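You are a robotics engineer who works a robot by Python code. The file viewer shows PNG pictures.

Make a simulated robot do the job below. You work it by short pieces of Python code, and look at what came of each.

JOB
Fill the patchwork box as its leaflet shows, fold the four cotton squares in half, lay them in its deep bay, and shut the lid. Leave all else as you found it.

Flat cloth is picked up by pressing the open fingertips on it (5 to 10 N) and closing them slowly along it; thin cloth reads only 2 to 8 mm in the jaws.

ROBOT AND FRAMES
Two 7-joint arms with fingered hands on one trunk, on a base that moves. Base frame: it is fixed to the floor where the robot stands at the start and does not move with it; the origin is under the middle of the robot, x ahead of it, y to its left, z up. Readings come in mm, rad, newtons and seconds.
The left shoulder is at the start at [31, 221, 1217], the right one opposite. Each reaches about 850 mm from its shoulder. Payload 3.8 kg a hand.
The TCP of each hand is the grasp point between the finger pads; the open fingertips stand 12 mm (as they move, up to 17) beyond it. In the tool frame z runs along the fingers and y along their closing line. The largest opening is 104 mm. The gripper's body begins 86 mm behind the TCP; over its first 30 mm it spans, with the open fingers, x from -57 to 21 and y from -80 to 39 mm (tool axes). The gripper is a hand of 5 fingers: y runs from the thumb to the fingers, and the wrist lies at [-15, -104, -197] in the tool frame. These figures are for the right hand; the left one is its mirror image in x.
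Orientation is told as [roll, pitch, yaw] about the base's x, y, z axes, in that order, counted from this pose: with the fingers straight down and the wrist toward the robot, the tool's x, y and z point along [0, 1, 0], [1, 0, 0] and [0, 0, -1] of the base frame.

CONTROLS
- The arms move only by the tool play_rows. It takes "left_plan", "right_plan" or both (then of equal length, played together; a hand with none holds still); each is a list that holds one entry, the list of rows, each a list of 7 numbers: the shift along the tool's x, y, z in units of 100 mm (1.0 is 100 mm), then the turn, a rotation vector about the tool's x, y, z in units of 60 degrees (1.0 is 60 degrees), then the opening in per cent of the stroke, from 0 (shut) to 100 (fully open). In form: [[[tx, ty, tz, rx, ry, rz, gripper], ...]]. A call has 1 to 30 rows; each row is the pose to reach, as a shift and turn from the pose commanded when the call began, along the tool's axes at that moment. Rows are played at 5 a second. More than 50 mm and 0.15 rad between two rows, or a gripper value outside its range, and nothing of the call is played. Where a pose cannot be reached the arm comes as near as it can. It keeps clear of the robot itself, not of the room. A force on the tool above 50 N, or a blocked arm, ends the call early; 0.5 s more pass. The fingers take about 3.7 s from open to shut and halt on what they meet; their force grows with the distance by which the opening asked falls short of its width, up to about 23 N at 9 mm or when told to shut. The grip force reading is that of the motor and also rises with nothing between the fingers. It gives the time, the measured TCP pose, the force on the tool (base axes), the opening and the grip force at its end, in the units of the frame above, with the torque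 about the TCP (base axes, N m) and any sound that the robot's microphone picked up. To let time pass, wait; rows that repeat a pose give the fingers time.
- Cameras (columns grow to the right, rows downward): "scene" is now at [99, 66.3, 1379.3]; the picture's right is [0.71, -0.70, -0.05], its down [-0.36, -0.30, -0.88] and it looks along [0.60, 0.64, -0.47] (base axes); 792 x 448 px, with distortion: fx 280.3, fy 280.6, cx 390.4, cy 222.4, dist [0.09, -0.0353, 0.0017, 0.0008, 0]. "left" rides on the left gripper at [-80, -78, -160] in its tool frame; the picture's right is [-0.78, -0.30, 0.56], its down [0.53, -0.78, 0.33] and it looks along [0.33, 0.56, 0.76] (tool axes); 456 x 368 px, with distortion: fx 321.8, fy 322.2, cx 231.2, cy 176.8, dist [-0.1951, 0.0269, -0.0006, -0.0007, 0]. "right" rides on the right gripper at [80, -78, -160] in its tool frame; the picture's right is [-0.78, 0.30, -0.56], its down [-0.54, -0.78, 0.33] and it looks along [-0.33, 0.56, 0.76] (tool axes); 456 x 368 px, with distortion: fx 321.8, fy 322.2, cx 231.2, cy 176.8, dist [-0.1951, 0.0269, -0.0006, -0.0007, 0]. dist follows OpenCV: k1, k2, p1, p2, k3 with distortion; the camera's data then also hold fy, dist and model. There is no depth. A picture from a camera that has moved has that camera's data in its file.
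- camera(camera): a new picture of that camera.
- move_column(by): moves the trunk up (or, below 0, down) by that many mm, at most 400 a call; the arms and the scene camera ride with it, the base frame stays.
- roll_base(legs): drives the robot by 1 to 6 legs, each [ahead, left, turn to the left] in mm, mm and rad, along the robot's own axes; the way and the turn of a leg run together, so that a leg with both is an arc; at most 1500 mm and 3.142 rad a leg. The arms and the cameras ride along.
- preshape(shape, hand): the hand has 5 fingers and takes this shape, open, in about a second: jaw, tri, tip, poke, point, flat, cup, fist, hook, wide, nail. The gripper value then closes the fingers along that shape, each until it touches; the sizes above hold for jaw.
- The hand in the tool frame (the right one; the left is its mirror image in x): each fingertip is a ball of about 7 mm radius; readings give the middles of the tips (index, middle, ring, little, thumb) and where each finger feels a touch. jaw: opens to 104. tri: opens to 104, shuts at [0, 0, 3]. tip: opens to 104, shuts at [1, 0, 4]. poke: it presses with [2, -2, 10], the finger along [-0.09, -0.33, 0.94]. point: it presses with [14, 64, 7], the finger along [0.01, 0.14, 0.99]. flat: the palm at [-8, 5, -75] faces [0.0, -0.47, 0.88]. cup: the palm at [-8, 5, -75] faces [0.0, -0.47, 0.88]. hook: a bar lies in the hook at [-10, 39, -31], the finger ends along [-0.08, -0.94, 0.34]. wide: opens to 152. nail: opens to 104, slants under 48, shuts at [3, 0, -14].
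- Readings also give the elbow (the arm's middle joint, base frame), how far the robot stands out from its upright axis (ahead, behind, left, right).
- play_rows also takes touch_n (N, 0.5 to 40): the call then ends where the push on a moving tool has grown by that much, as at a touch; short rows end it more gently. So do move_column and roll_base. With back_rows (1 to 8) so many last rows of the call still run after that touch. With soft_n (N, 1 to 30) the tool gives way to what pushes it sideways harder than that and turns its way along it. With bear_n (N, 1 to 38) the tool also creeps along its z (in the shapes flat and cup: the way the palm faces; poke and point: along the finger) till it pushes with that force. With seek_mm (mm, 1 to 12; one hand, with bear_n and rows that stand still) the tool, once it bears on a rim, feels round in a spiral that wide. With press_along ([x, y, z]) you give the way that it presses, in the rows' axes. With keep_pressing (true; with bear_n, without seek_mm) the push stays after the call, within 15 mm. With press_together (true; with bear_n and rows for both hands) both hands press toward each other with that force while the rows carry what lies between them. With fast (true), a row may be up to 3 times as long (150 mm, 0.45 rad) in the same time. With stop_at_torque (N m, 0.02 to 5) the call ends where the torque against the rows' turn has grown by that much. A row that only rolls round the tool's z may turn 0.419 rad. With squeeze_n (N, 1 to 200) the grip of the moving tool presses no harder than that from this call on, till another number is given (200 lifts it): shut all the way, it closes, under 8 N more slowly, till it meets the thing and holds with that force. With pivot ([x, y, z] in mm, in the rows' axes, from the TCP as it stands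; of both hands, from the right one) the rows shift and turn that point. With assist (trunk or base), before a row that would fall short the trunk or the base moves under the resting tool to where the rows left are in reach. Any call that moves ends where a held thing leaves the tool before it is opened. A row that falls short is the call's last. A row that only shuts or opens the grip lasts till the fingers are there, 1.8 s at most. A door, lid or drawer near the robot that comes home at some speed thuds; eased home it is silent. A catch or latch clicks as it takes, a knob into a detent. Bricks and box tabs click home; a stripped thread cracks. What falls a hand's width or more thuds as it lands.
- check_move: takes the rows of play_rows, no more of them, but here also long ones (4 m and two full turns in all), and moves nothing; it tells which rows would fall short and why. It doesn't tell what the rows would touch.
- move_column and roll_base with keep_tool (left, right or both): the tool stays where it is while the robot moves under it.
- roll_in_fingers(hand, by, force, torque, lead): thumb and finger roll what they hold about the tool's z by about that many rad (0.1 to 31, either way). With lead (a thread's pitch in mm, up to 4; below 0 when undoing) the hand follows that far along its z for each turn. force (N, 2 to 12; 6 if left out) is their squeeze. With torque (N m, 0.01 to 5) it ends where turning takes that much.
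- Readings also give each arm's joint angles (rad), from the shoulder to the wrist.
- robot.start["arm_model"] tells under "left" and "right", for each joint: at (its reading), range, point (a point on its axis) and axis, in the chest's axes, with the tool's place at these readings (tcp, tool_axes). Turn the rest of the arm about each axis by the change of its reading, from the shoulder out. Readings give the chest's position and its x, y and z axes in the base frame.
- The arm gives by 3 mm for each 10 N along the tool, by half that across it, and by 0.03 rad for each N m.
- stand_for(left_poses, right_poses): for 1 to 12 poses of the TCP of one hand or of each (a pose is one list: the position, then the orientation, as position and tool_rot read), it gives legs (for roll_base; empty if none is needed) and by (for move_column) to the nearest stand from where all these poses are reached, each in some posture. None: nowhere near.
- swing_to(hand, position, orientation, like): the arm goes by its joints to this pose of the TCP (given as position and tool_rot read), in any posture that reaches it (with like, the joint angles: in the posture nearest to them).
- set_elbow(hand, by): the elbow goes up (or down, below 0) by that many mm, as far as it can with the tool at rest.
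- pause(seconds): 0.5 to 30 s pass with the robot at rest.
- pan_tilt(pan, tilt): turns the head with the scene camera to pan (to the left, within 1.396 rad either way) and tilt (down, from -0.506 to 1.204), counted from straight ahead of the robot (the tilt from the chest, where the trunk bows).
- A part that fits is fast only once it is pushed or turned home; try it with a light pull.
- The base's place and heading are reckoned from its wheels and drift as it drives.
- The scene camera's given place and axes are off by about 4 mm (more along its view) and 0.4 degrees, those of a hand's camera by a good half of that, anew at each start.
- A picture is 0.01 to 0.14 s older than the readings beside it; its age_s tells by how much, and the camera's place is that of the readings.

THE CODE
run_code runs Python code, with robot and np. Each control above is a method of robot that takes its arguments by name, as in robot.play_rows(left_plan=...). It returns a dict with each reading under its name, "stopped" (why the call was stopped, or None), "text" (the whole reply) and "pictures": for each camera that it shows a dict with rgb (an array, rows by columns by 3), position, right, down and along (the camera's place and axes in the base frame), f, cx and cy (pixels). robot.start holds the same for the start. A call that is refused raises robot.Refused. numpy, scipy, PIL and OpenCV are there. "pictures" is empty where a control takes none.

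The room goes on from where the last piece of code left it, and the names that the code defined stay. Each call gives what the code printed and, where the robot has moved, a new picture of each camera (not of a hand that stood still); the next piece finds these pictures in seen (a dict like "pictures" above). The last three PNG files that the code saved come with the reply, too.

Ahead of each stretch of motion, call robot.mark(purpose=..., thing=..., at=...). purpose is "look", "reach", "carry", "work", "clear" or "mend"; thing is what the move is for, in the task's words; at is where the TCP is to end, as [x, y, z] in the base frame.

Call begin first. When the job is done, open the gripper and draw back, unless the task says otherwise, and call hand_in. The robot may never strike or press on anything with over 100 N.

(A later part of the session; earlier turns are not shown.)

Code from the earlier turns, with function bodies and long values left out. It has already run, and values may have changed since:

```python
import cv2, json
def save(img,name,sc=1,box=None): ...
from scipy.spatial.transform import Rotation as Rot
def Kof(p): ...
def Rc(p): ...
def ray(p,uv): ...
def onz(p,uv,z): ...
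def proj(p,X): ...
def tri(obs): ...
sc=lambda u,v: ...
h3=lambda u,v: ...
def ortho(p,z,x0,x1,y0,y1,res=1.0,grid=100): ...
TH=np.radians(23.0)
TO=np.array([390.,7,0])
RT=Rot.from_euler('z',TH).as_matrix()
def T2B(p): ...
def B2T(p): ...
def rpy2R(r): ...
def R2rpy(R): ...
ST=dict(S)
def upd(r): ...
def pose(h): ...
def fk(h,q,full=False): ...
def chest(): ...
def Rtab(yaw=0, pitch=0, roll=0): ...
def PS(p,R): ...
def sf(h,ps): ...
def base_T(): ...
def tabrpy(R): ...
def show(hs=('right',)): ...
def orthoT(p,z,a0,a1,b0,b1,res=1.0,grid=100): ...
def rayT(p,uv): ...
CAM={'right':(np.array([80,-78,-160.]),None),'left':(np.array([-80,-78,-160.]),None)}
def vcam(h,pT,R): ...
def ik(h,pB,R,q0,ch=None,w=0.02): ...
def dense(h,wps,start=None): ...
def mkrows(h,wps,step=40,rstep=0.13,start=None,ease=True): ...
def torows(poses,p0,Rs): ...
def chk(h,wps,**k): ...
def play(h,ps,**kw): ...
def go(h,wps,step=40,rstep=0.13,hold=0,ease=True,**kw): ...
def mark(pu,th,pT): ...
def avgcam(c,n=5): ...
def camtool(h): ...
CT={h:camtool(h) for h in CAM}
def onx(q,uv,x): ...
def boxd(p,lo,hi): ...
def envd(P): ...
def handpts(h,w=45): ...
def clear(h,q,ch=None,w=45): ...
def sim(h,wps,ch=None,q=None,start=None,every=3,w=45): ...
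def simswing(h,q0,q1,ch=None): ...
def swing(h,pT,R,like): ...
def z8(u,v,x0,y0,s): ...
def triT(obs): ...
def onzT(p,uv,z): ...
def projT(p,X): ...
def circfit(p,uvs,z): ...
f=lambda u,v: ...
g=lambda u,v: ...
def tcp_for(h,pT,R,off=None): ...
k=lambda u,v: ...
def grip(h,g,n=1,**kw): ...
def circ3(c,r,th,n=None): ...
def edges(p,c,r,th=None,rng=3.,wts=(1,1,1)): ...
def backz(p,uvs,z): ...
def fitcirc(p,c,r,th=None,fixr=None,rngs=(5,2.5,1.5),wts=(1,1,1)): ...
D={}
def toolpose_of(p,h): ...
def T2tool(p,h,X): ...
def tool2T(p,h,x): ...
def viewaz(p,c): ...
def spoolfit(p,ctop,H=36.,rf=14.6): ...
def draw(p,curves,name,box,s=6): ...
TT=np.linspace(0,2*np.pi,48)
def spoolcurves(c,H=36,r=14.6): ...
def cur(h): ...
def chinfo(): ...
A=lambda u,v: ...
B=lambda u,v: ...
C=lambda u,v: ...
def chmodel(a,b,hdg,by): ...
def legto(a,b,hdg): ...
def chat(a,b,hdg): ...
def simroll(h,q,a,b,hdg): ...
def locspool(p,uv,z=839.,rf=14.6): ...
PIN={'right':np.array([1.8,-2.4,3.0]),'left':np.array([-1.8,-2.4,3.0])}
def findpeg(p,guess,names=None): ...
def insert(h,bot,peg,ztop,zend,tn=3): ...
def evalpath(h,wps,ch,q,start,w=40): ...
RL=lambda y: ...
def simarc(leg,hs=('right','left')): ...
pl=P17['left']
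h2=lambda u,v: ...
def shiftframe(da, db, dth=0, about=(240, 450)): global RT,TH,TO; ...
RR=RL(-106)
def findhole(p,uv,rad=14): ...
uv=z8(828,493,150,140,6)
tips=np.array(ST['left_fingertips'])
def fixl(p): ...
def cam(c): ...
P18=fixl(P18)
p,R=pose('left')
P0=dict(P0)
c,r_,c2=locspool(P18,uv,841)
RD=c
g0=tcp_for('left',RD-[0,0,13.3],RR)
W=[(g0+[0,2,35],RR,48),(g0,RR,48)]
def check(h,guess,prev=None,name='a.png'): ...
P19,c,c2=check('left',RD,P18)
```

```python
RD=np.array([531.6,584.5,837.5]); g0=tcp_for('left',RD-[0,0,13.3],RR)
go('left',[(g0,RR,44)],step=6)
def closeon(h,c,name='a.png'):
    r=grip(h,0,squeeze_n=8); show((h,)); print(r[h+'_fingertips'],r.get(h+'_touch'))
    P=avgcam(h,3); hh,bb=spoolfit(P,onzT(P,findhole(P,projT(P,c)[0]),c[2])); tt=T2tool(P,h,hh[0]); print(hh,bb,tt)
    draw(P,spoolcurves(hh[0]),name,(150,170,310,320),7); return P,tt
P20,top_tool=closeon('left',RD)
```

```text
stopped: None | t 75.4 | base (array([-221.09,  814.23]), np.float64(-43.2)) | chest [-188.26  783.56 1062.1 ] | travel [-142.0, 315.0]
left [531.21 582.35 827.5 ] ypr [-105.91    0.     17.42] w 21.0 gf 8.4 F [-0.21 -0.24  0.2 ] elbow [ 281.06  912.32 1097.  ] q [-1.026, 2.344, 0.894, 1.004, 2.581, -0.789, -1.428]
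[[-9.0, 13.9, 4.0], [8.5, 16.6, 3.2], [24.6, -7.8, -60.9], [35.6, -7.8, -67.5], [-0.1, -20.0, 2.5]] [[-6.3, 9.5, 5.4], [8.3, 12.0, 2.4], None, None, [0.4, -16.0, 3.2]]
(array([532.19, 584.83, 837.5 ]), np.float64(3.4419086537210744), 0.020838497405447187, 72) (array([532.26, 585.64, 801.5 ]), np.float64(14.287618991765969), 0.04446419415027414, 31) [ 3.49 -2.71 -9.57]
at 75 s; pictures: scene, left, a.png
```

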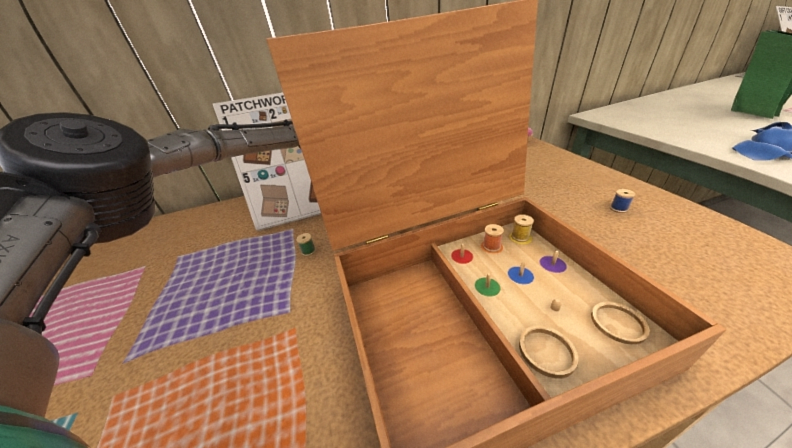

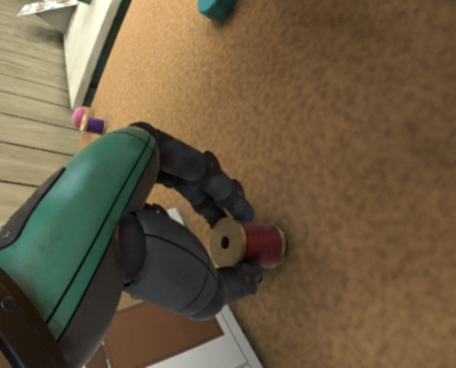

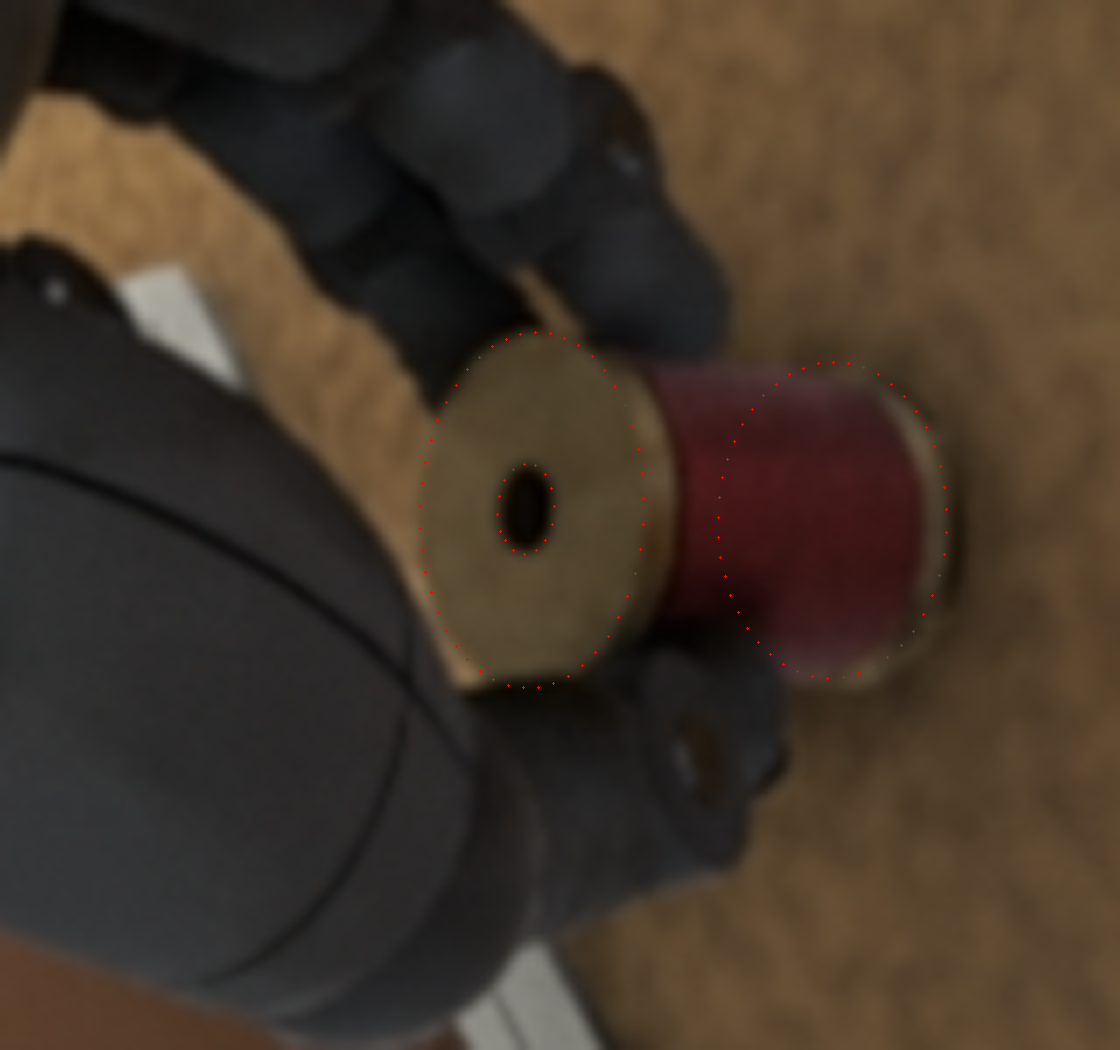

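```python
p,R=cur('left'); RPL=Rtab(-90,0,17.3)
W=[(p+[4,4,45],R),([548,720,935],RL(-108)),([450,825,955],RL(-115)),([285,780,955],RL(-118)),([255,650,950],RL(-100)),([274,506,920],RPL)]
sim('left',W,w=22,every=2); chk('left',W)
```

```text
0 [533. 583. 849.] e0 el [ 279.  913. 1105.] ((36, 'lid'), (35, 'table', 0)) [-0.99, 2.34, 0.89, 1.0, 2.57, -0.83, -1.41]
2 [542. 625. 905.] e0 el [ 274.  944. 1125.] ((65, 'lid'), (56, 'lid', 17)) [-0.85, 2.26, 0.87, 1.02, 2.54, -0.96, -1.41]
4 [547. 698. 929.] e0 el [ 264.  994. 1127.] ((116, 'lid'), (93, 'lid', 17)) [-0.72, 2.09, 0.84, 1.08, 2.49, -1.08, -1.46]
6 [528. 769. 946.] e0 el [ 244. 1054. 1115.] ((147, 'lid'), (119, 'leaflet', 2)) [-0.54, 1.88, 0.8, 1.23, 2.36, -1.22, -1.48]
8 [471. 820. 954.] e0 el [ 211. 1112. 1061.] ((151, 'lid'), (92, 'lid', 13)) [-0.28, 1.58, 0.8, 1.51, 2.11, -1.39, -1.37]
10 [395. 819. 955.] e0 el [ 185. 1133. 1003.] ((126, 'lid'), (48, 'lid', 6)) [-0.21, 1.33, 0.91, 1.85, 1.95, -1.51, -1.17]
12 [320. 800. 955.] e0 el [ 167. 1140.  973.] ((101, 'table'), (33, 'lid', 10)) [-0.21, 1.21, 0.98, 2.14, 1.92, -1.54, -0.98]
14 [270. 748. 954.] e0 el [ 178. 1137.  992.] ((91, 'lid'), (49, 'lid', 10)) [-0.23, 1.29, 0.93, 2.33, 1.84, -1.37, -0.68]
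16 [256. 673. 951.] e0 el [ 216. 1106. 1077.] ((77, 'lid'), (58, 'lid', 10)) [-0.25, 1.63, 0.82, 2.35, 1.71, -1.06, -0.28]
18 [257. 596. 943.] e0 el [ 237. 1032. 1164.] ((82, 'lid'), (53, 'lid', 10)) [-0.35, 2.04, 0.81, 2.23, 1.62, -0.81, 0.06]
20 [269. 522. 925.] e0 el [ 243.  946. 1200.] ((73, 'lid'), (36, 'lid', 10)) [-0.5, 2.35, 0.84, 2.02, 1.54, -0.7, 0.3]
21 [274. 506. 920.] e0 el [ 243.  927. 1202.] ((69, 'lid'), (30, 'lid', 10)) [-0.53, 2.41, 0.85, 1.96, 1.53, -0.68, 0.33]
22 every row is in reach
left fingertips at the last pose, as now bent (base frame): [[448.0, 582.0, 915.0], [464.0, 585.0, 920.0], [452.0, 607.0, 987.0], [460.0, 611.0, 996.0], [442.0, 616.0, 918.0]]
at 75 s; pictures: scene
```

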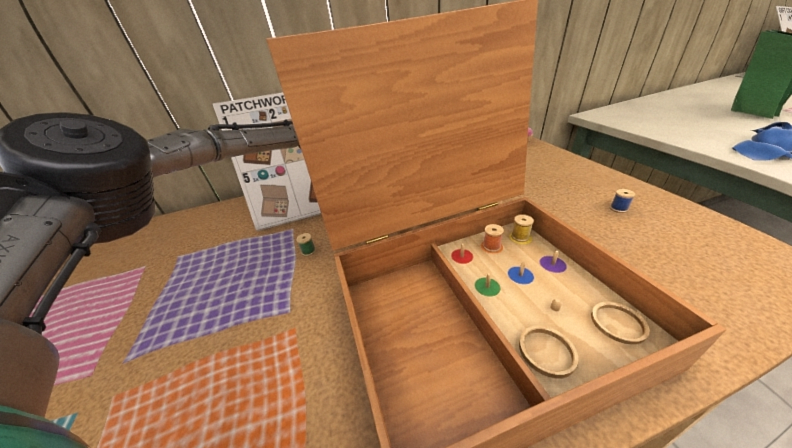

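```python
W=[(p+[4,4,45],R),([548,720,935],RL(-108)),([445,832,955],RL(-115)),([285,788,955],RL(-118)),([255,650,950],RL(-100)),([274,506,920],RPL)]
mark('carry','red spool',[278,504,871])
go('left',W); show(('left',))
def overpeg(h,name,guess,others=()):
    P=avgcam(h,4); f_=findpeg(P,guess); print(name,f_)
    for k_ in others:
        try: print(k_,findpeg(P,D[k_]+f_[0]-D[name]),D[k_])
        except Exception as e: print(k_,'-')
    hh,bb=spoolfit(P,tool2T(P,h,top_tool)); print('spool',hh,bb)
    draw(P,spoolcurves(hh[0])+[circ3(f_[0],18,TT)],'a.png',(110,170,290,320) if h=='right' else (175,170,355,320),7)
    return P,f_,hh,bb
P21,f_,hh,bb=overpeg('left','red',D['red']+[0,1,0],('green','blue','purple'))
```

```text
stopped: None | t 80.2 | base (array([-221.09,  814.23]), np.float64(-43.2)) | chest [-188.3   783.47 1062.2 ] | travel [-142.0, 315.0]
left [274.05 506.28 920.7 ] ypr [-89.98   0.    17.07] w 21.3 gf 7.6 F [-0.42 -0.47 -0.1 ] elbow [ 248.83  930.57 1191.1 ] q [-0.578, 2.381, 0.906, 1.96, 1.515, -0.724, 0.323]
red (array([273.72, 509.42, 837.  ]), 18.15, 0.03, 70, array([272.69, 510.04, 838.78]))
green (array([200.6 , 508.39, 837.  ]), 18.29, 0.02, 72, array([199.79, 509.59, 840.42])) [206.27 504.43 837.  ]
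blue (array([201.48, 449.62, 837.  ]), 18.22, 0.02, 70, array([200.86, 451.21, 839.52])) [205.9 446.1 837. ]
purple (array([202.35, 390.8 , 837.  ]), 18.19, 0.04, 69, array([201.81, 392.79, 839.2 ])) [205.59 387.6  837.  ]
spool (array([274.9 , 508.74, 930.66]), np.float64(3.6605086919023013), 0.0392806869711817, 72) (array([276.56, 508.53, 894.66]), np.float64(15.685747007399735), 0.0676915606006121, 24)
at 80 s; pictures: scene, left, a.png
```

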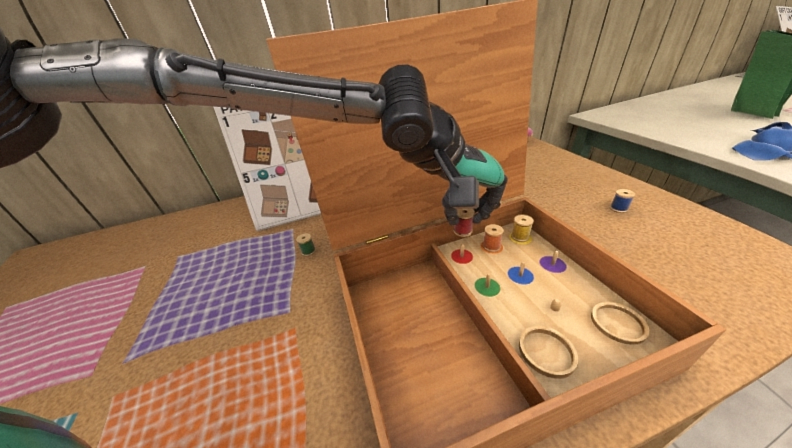

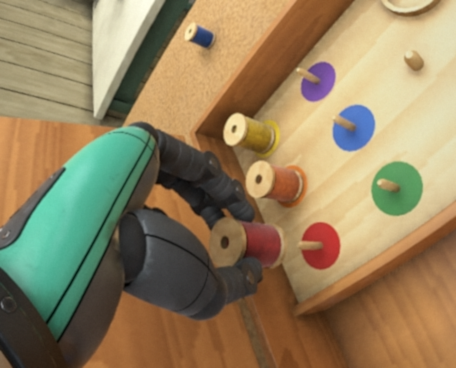

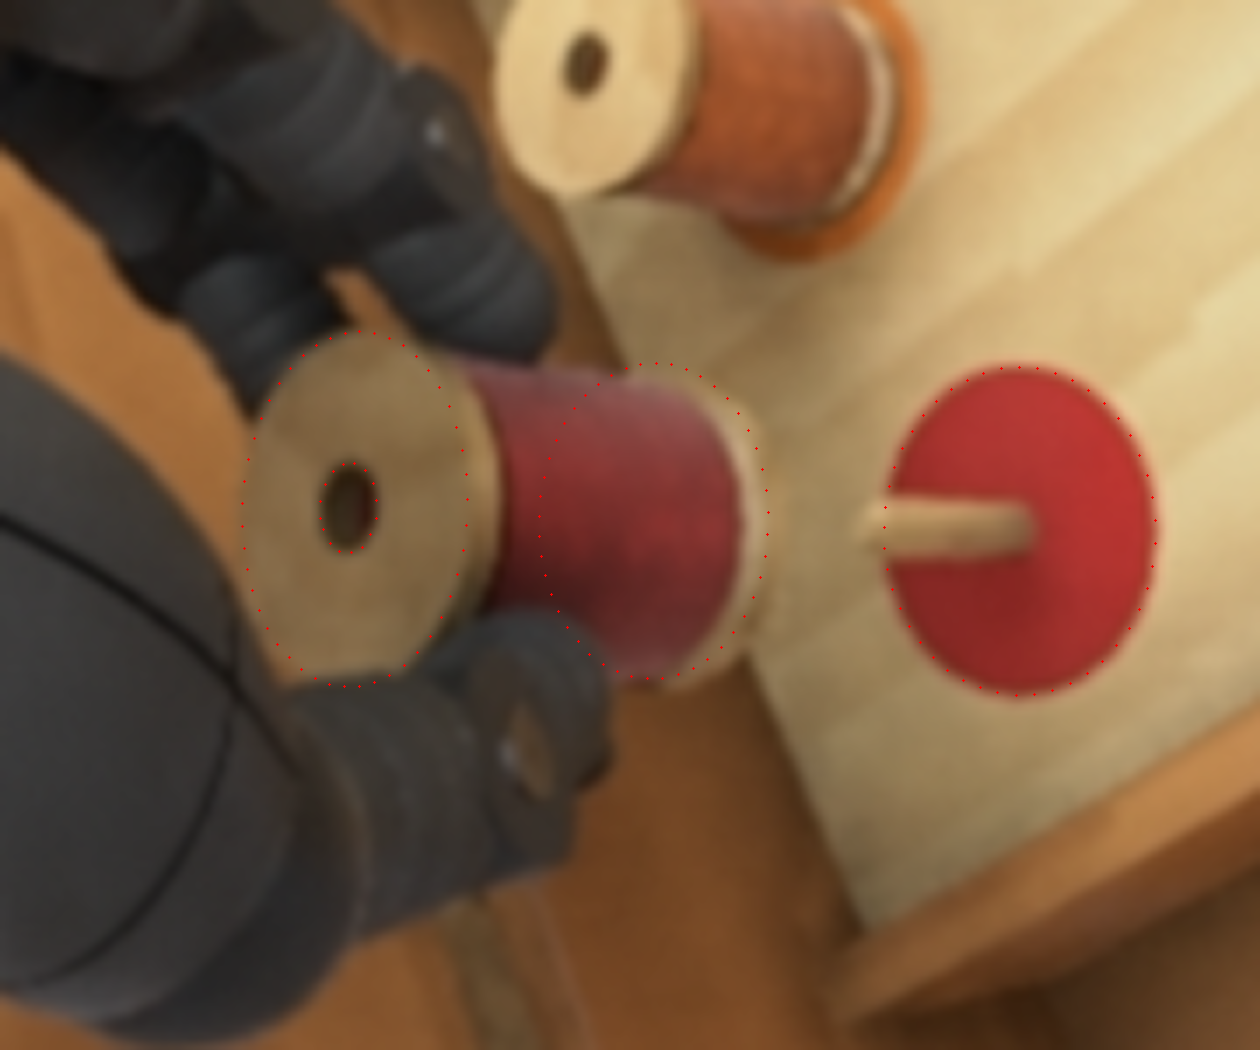

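```python
r=insert('left',[274.9,509.3,890.7],[272.6,510.1],867,846); show(('left',))
P9=cam('left'); save(P9['rgb'],'a.png',6,(170,160,360,320))
```

```text
stopped: None | t 82.6 | base (array([-221.09,  814.23]), np.float64(-43.2)) | chest [-188.3   783.47 1062.2 ] | travel [-142.0, 315.0]
left [272.62 507.   876.2 ] ypr [-89.98  -0.23  17.13] w 21.4 gf 7.7 F [-0.66 -0.26  0.1 ] elbow [ 254.67  921.57 1179.8 ] q [-0.639, 2.396, 0.848, 1.988, 1.354, -0.649, 0.449]
at 83 s; pictures: scene, left, a.png
```

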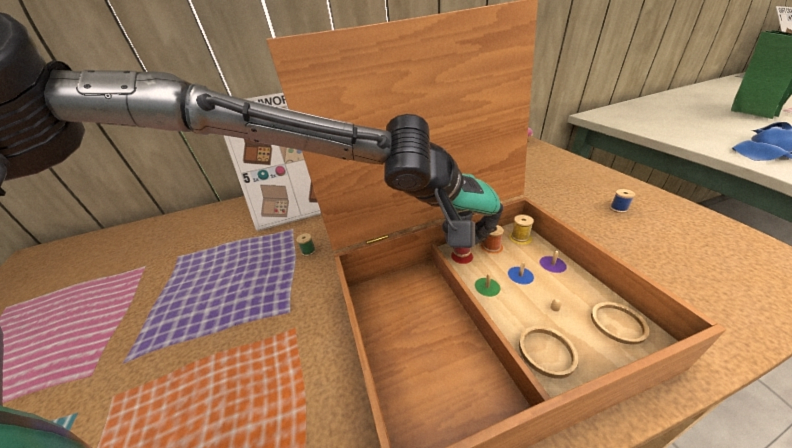

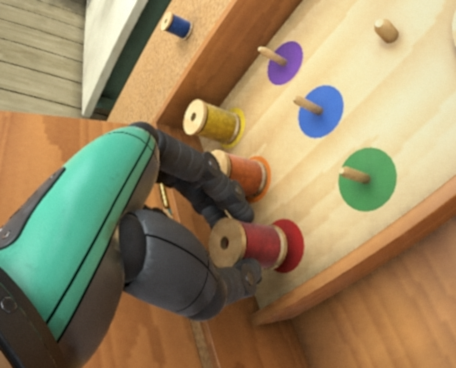

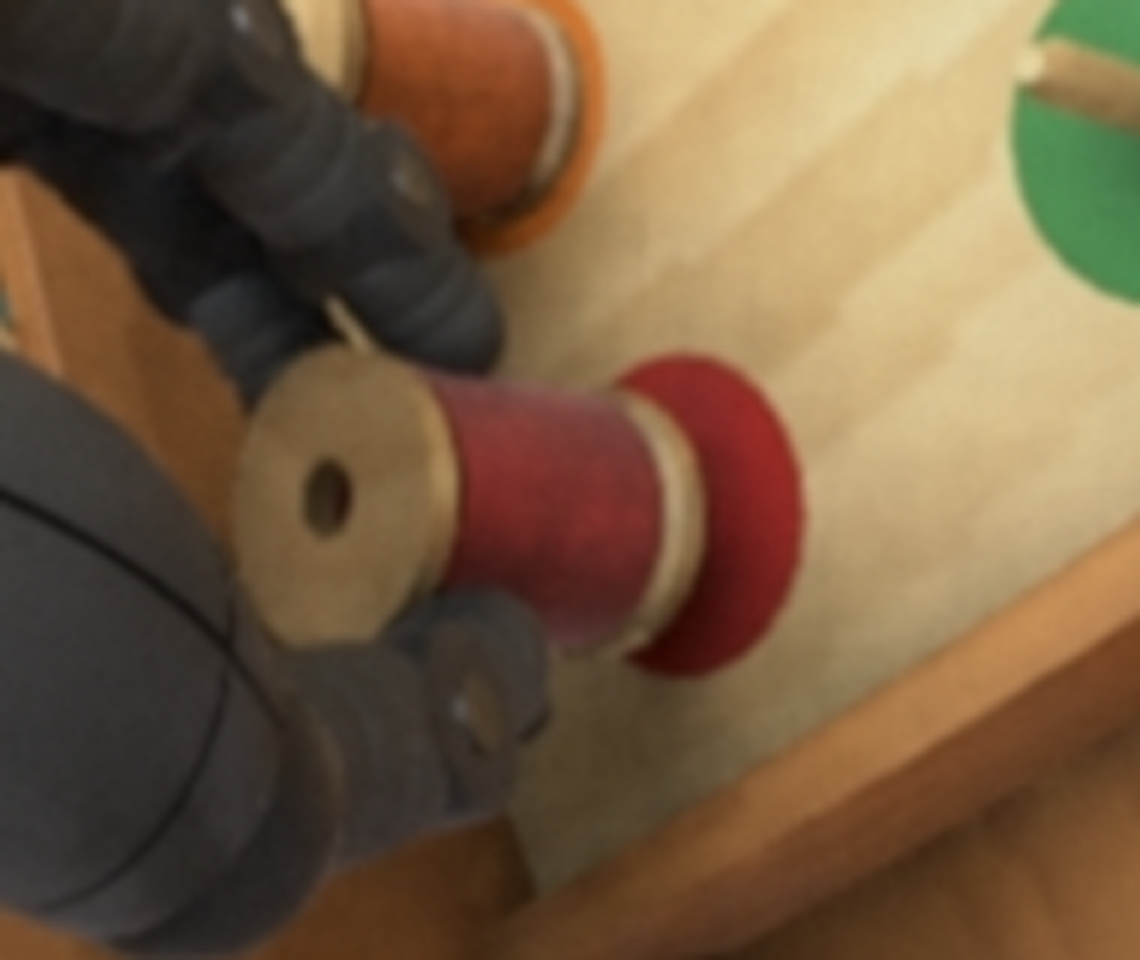

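```python
p,R=cur('left'); GN=locspool(fixl(pl),h3(908,525),843)[0]; print(GN)
RG=RL(-88)
W=[(p+[-2,0,28],R,29),([252,560,945],R,38),([255,700,955],RL(-105),48),([330,810,950],RL(-105),48),([GN[0]-6,GN[1]+15,895],RG,48)]
sim('left',W,w=40,every=2)
```

```text
[457.37 773.38 843.  ]
0 [271. 507. 898.] e0 el [ 251.  926. 1187.] ((67, 'lid'), (28, 'box', 1)) [-0.6, 2.39, 0.87, 1.99, 1.43, -0.68, 0.4]
2 [252. 561. 945.] e0 el [ 241.  989. 1189.] ((95, 'lid'), (56, 'lid', 10)) [-0.42, 2.2, 0.87, 2.17, 1.53, -0.81, 0.32]
4 [253. 640. 953.] e0 el [ 227. 1078. 1121.] ((85, 'lid'), (60, 'lid', 10)) [-0.28, 1.81, 0.82, 2.32, 1.66, -0.95, -0.09]
6 [258. 719. 955.] e0 el [ 192. 1129. 1016.] ((89, 'lid'), (58, 'lid', 10)) [-0.18, 1.39, 0.85, 2.39, 1.74, -1.27, -0.44]
8 [296. 789. 953.] e0 el [ 158. 1138.  953.] ((81, 'table'), (35, 'lid', 10)) [-0.17, 1.13, 0.97, 2.31, 1.76, -1.51, -0.68]
10 [367. 809. 939.] e0 el [ 163. 1138.  962.] ((90, 'table'), (25, 'lid', 6)) [-0.18, 1.17, 0.92, 2.11, 1.69, -1.46, -0.78]
12 [437. 794. 903.] e0 el [ 184. 1132.  994.] ((99, 'lid'), (55, 'lid', 13)) [-0.19, 1.32, 0.74, 1.92, 1.62, -1.22, -0.73]
13 [451. 788. 895.] e0 el [ 191. 1128. 1007.] ((97, 'lid'), (66, 'lid', 13)) [-0.19, 1.37, 0.68, 1.87, 1.63, -1.15, -0.72]
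at 83 s; pictures: none, as the robot has not moved
```

```python
W=[(p+[-2,0,28],R,29),([252,560,945],R,38),([252,710,955],RL(-105),48),([335,828,950],RL(-105),48),([GN[0]-4,GN[1]+18,895],RG,48)]
mark('clear','red spool',[252,560,945]); grip('left',29)
mark('reach','green spool',GN-[0,0,13]); go('left',W); show(('left',))
P22,c,c2=check('left',np.array([457,775,839.]))
```

```text
stopped: None | t 87.6 | base (array([-221.09,  814.23]), np.float64(-43.2)) | chest [-188.53  783.68 1062.6 ] | travel [-142.0, 315.0]
left [452.78 791.96 895.3 ] ypr [-87.92   0.29  16.73] w 49.0 gf 0.1 F [-0.56 -0.3   0.5 ] elbow [ 190.31 1130.53 1013.1 ] q [-0.262, 1.388, 0.737, 1.862, 1.648, -1.141, -0.728]
spool [453.97 773.82 839.  ] 14.86 [451.7  775.42 842.31]
in tool [-19.03  18.51  66.56] [-20.2   16.81  62.77] want [-1.8 -2.4  3. ]
at 88 s; pictures: scene, left, a.png
```

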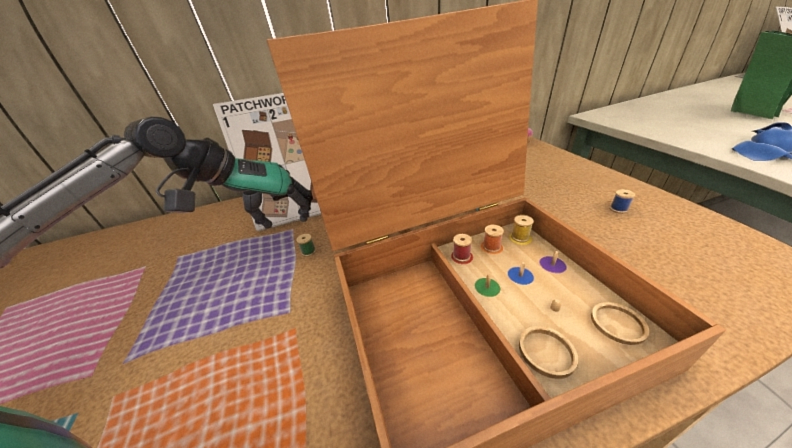

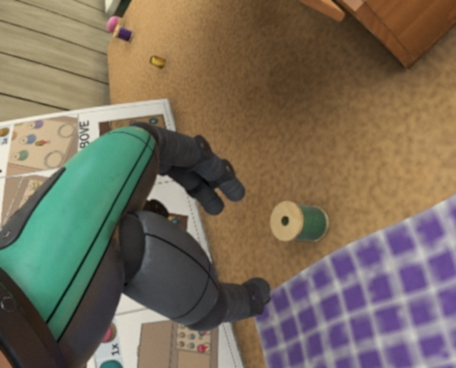

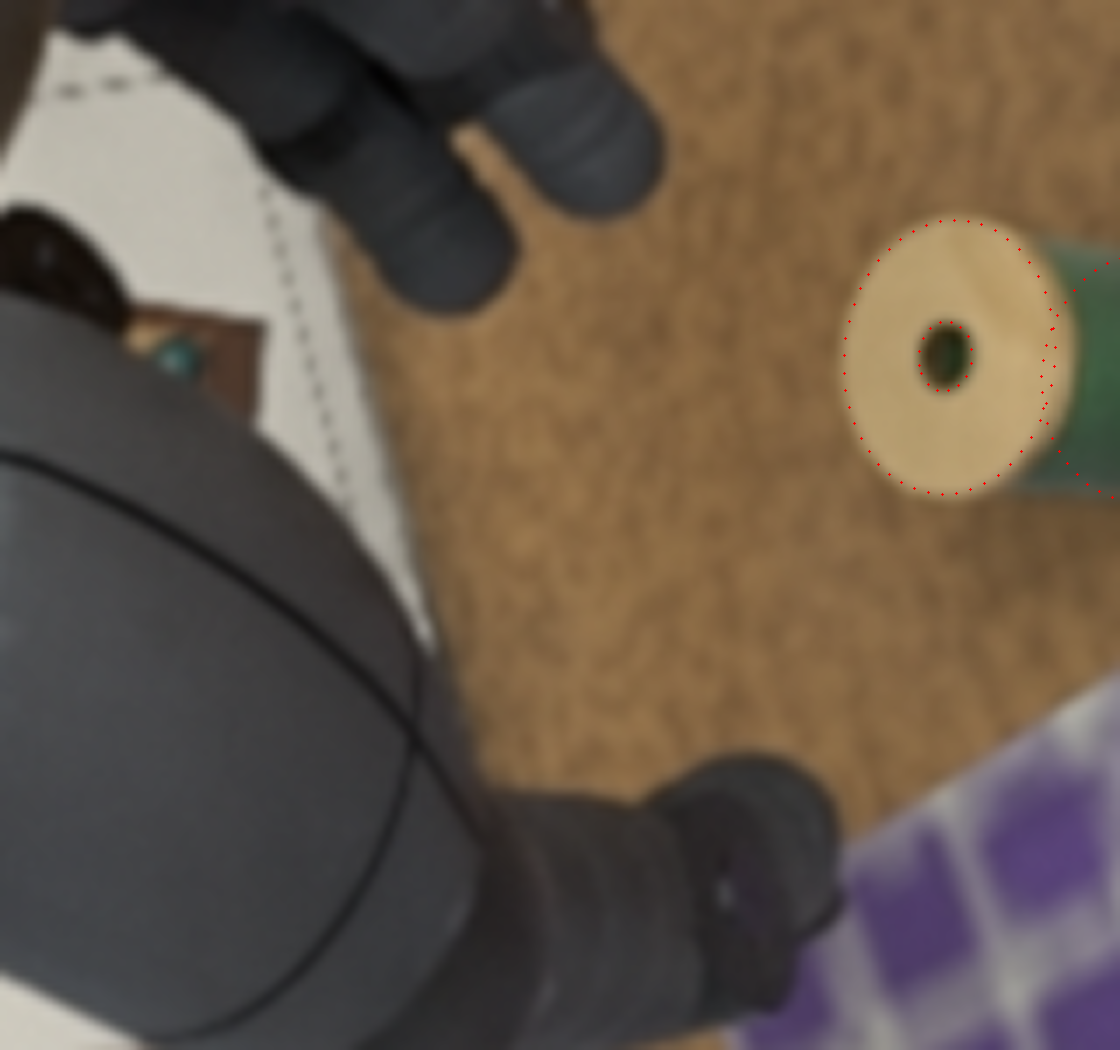

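```python
GN=np.array([454.5,773.5,838.7]); g0=tcp_for('left',GN-[0,0,13.3],RG)
mark('reach','green spool',g0); go('left',[(g0+[0,2,35],RG,48),(g0,RG,46)],step=25); show(('left',))
P23,c,c2=check('left',GN,P22)
```

```text
stopped: None | t 88.7 | base (array([-221.09,  814.23]), np.float64(-43.2)) | chest [-188.4   783.73 1062.7 ] | travel [-142.0, 315.0]
left [456.03 770.7  828.9 ] ypr [-87.97   0.    17.19] w 48.0 gf 0.1 F [-0.26 -0.11  0.  ] elbow [ 196.81 1125.38 1022.  ] q [-0.316, 1.447, 0.559, 1.85, 1.63, -0.895, -0.731]
spool [452.14 774.53 838.7 ] 14.72 [451.18 775.07 839.63]
tri (array([459.12, 770.44, 831.99]), [0.2, 0.2])
in tool [-4.46 -4.08  2.01] [-5.09 -4.65  0.85] want [-1.8 -2.4  3. ]
at 89 s; pictures: scene, left, a.png
```

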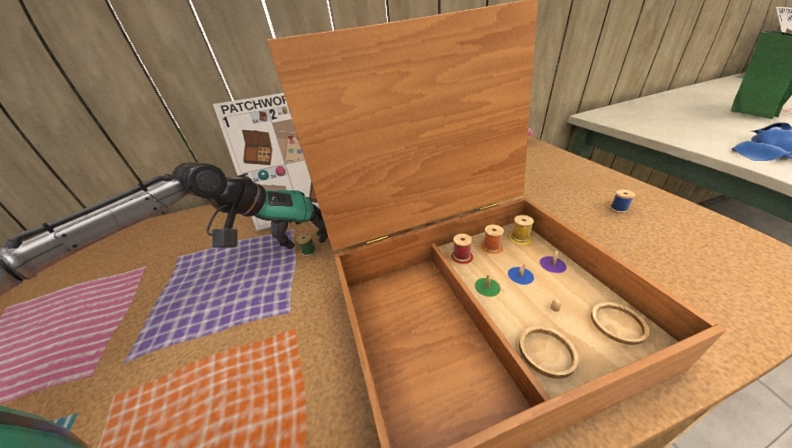

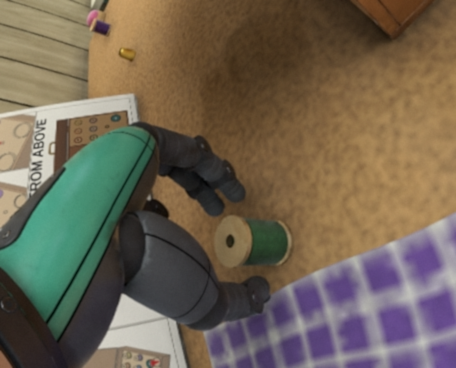

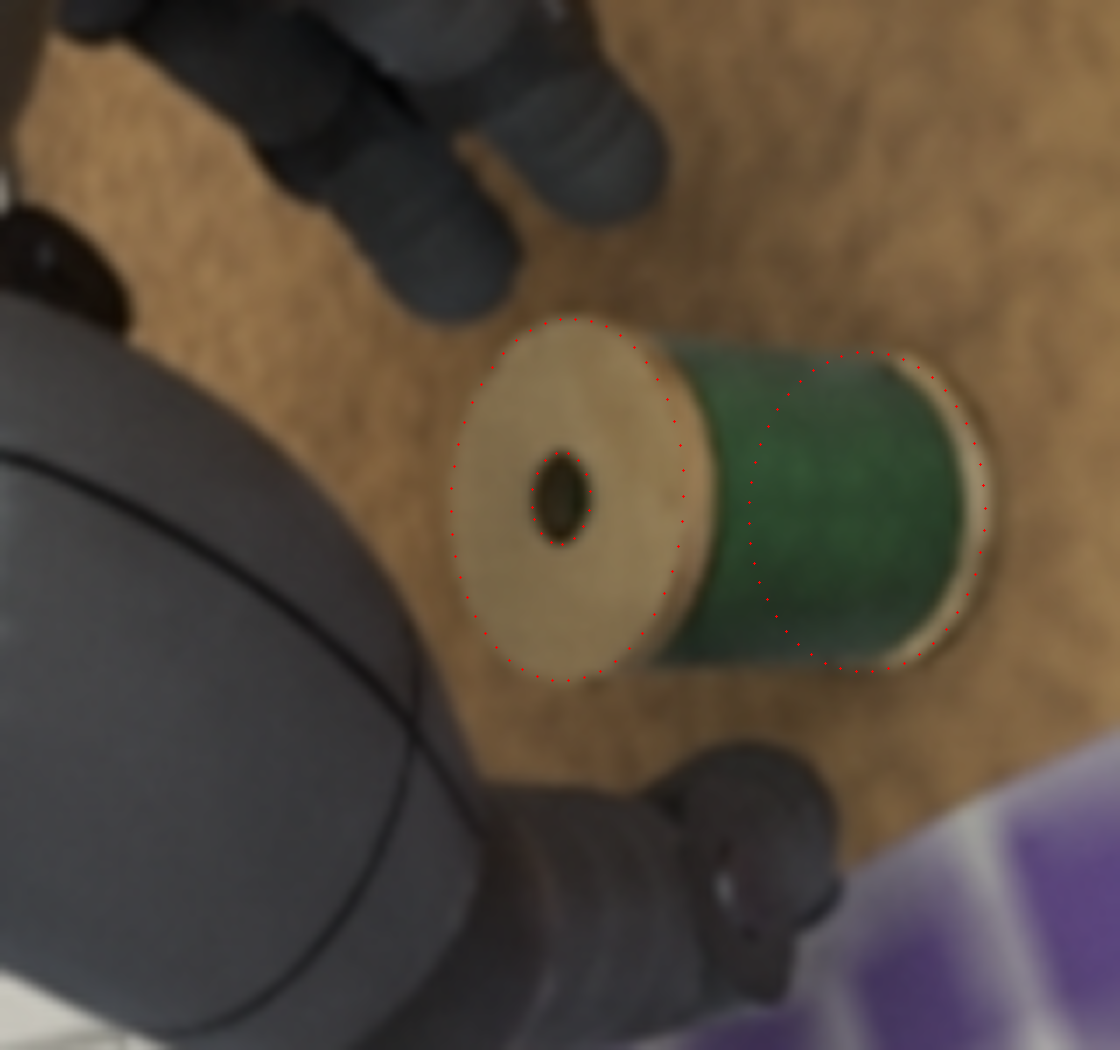

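```python
GN=np.array([452.6,774.2,838.3]); g0=tcp_for('left',GN-[0,0,13.3],RG)
go('left',[(g0,RG,43)],step=6)
P24,top_tool=closeon('left',GN)
```

```text
stopped: None | t 91.1 | base (array([-221.09,  814.23]), np.float64(-43.2)) | chest [-188.5   783.77 1062.6 ] | travel [-142.0, 315.0]
left [452.97 771.67 828.3 ] ypr [-87.97   0.    17.19] w 22.3 gf 8.3 F [-0.43 -0.25  0.2 ] elbow [ 194.44 1127.47 1018.  ] q [-0.316, 1.429, 0.565, 1.862, 1.616, -0.906, -0.726]
[[-9.1, 18.0, 4.0], [7.6, 17.3, 3.4], [24.5, -7.2, -59.5], [35.6, -7.7, -65.8], [-0.8, -19.4, 2.8]] [[-7.6, 12.7, 4.1], [6.2, 12.9, 3.0], None, None, [-2.1, -14.4, 2.7]]
(array([451.7, 772.1, 838.3]), np.float64(3.6788182369351676), 0.015138512774048207, 72) (array([449.96, 772.91, 802.3 ]), np.float64(13.13808649922791), 0.11596474498804277, 34) [  1.77  -0.67 -10.21]
at 91 s; pictures: scene, left, a.png
```

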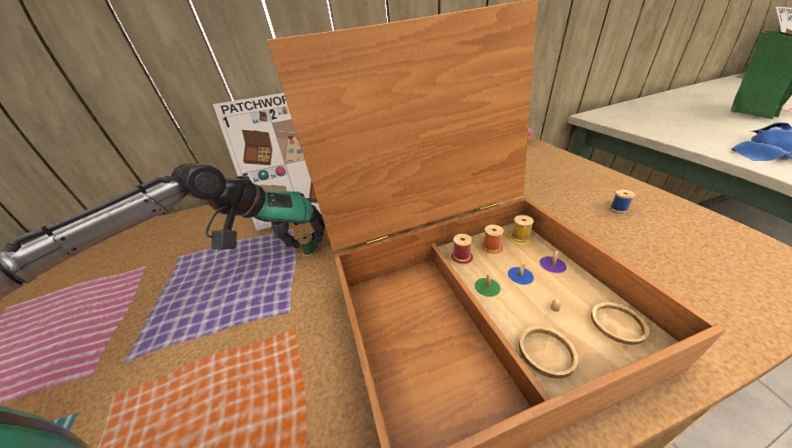

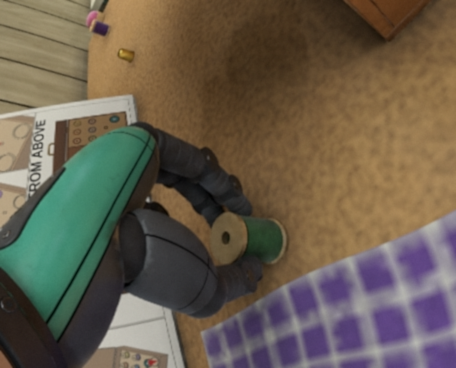

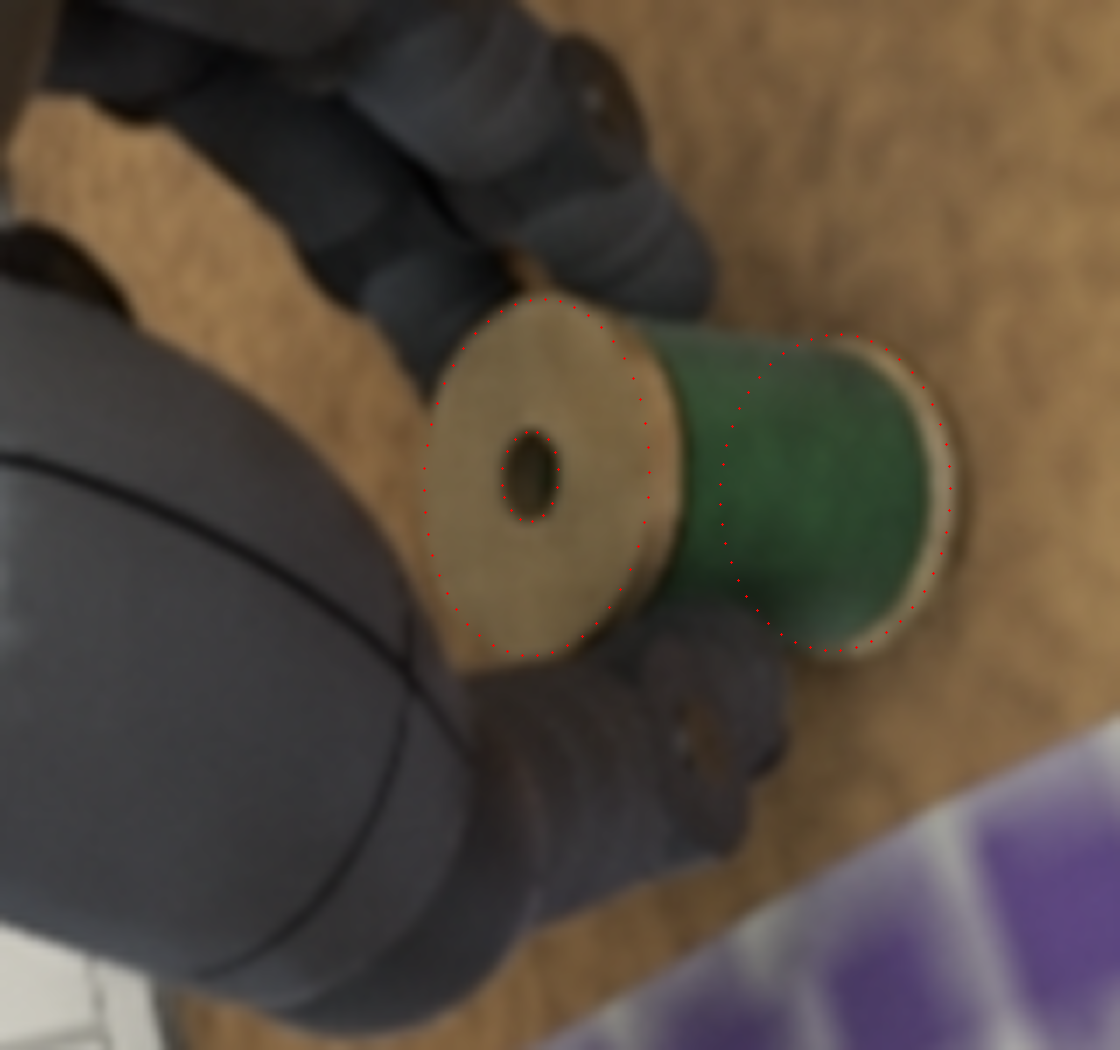

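```python
p,R=cur('left'); RG2=Rtab(-88,0,17.2)
W=[(p+[-2,5,50],R),([340,828,945],RL(-105)),([248,715,955],RL(-105)),([215,580,945],RL(-92)),([201,509,918],RG2)]
sim('left',W,w=22,every=4)
mark('carry','green spool',[200,509,871])
go('left',W); show(('left',))
P25,f_,hh,bb=overpeg('left','green',np.array([200.6,508.4,838.5]),('blue','purple'))
```

```text
0 [453. 773. 849.] e0 el [ 194. 1127. 1018.] ((87, 'lid'), (36, 'table', 0)) [-0.3, 1.42, 0.61, 1.87, 1.62, -0.97, -0.72]
4 [363. 824. 939.] e0 el [ 156. 1141.  955.] ((83, 'table'), (44, 'lid', 6)) [-0.21, 1.14, 0.97, 2.1, 1.73, -1.51, -0.85]
8 [258. 738. 955.] e0 el [ 181. 1134.  993.] ((99, 'lid'), (52, 'box', 0)) [-0.18, 1.3, 0.89, 2.41, 1.74, -1.35, -0.48]
12 [218. 594. 947.] e0 el [ 231. 1023. 1185.] ((124, 'lid'), (91, 'lid', 10)) [-0.29, 2.11, 0.8, 2.32, 1.55, -0.83, 0.3]
15 [201. 509. 918.] e0 el [ 227.  911. 1226.] ((143, 'lid'), (100, 'box', 1)) [-0.46, 2.5, 0.87, 2.13, 1.4, -0.73, 0.69]
stopped: None | t 94.9 | base (array([-221.09,  814.23]), np.float64(-43.2)) | chest [-188.5   783.77 1062.5 ] | travel [-142.0, 315.0]
left [200.33 509.98 919.9 ] ypr [-88.2   -0.11  17.13] w 22.3 gf 8.6 F [-0.69 -0.36 -0.1 ] elbow [ 243.26  917.72 1203.1 ] q [-0.564, 2.436, 0.983, 2.136, 1.363, -0.827, 0.653]
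green (array([197.6 , 509.94, 838.5 ]), 18.11, 0.03, 69, array([196.87, 510.37, 839.73]))
blue (array([198.59, 451.5 , 838.5 ]), 18.02, 0.03, 71, array([198.48, 451.62, 838.7 ])) [205.9 446.1 837. ]
purple (array([199.58, 393.01, 838.5 ]), 18.01, 0.04, 70, array([199.51, 393.12, 838.62])) [205.59 387.6  837.  ]
spool (array([198.95, 510.76, 929.73]), np.float64(3.664227415817676), 0.023296920818499878, 72) (array([196.61, 512.77, 893.73]), np.float64(14.112462059090138), 0.06787428357797154, 37)
at 95 s; pictures: scene, left, a.png
```

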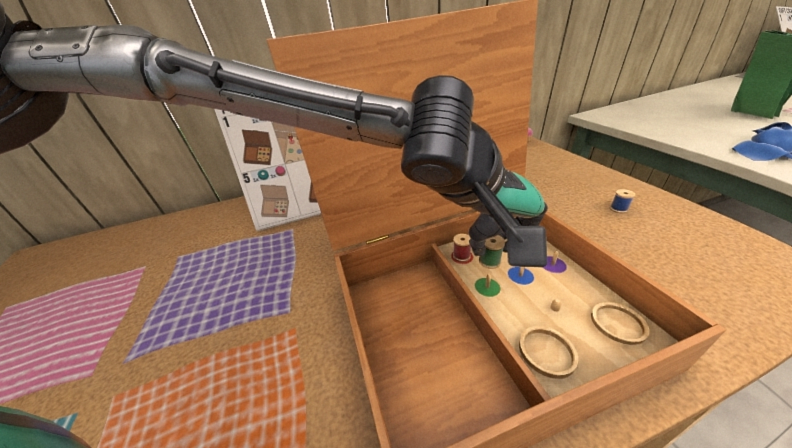

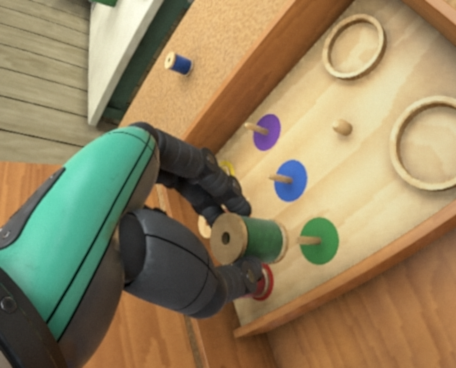

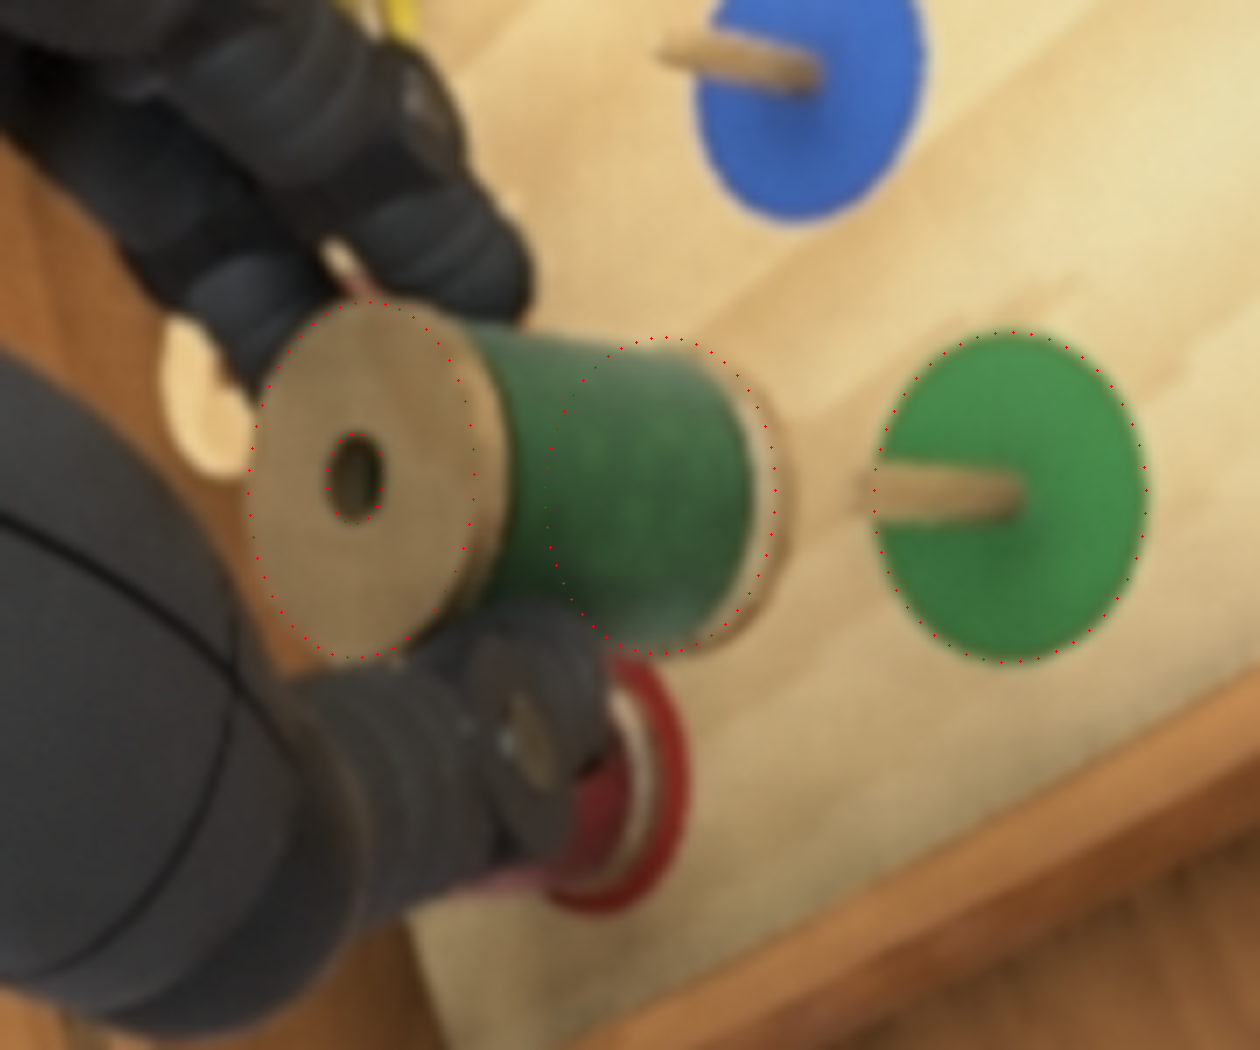

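```python
r=insert('left',[198.7,511.0,889.7],[197.3,510.1],867,842); show(('left',))
P9=cam('left'); save(P9['rgb'],'a.png',6,(170,160,360,320))
```

```text
stopped: None | t 97.4 | base (array([-221.09,  814.23]), np.float64(-43.2)) | chest [-188.44  783.64 1062.9 ] | travel [-142.0, 315.0]
left [200.25 508.49 871.2 ] ypr [-88.2   -0.11  17.13] w 22.7 gf 8.3 F [-0.42 -0.47  0.1 ] elbow [ 256.12  904.76 1176.  ] q [-0.703, 2.438, 0.977, 2.152, 1.161, -0.817, 0.764]
at 97 s; pictures: scene, left, a.png
```

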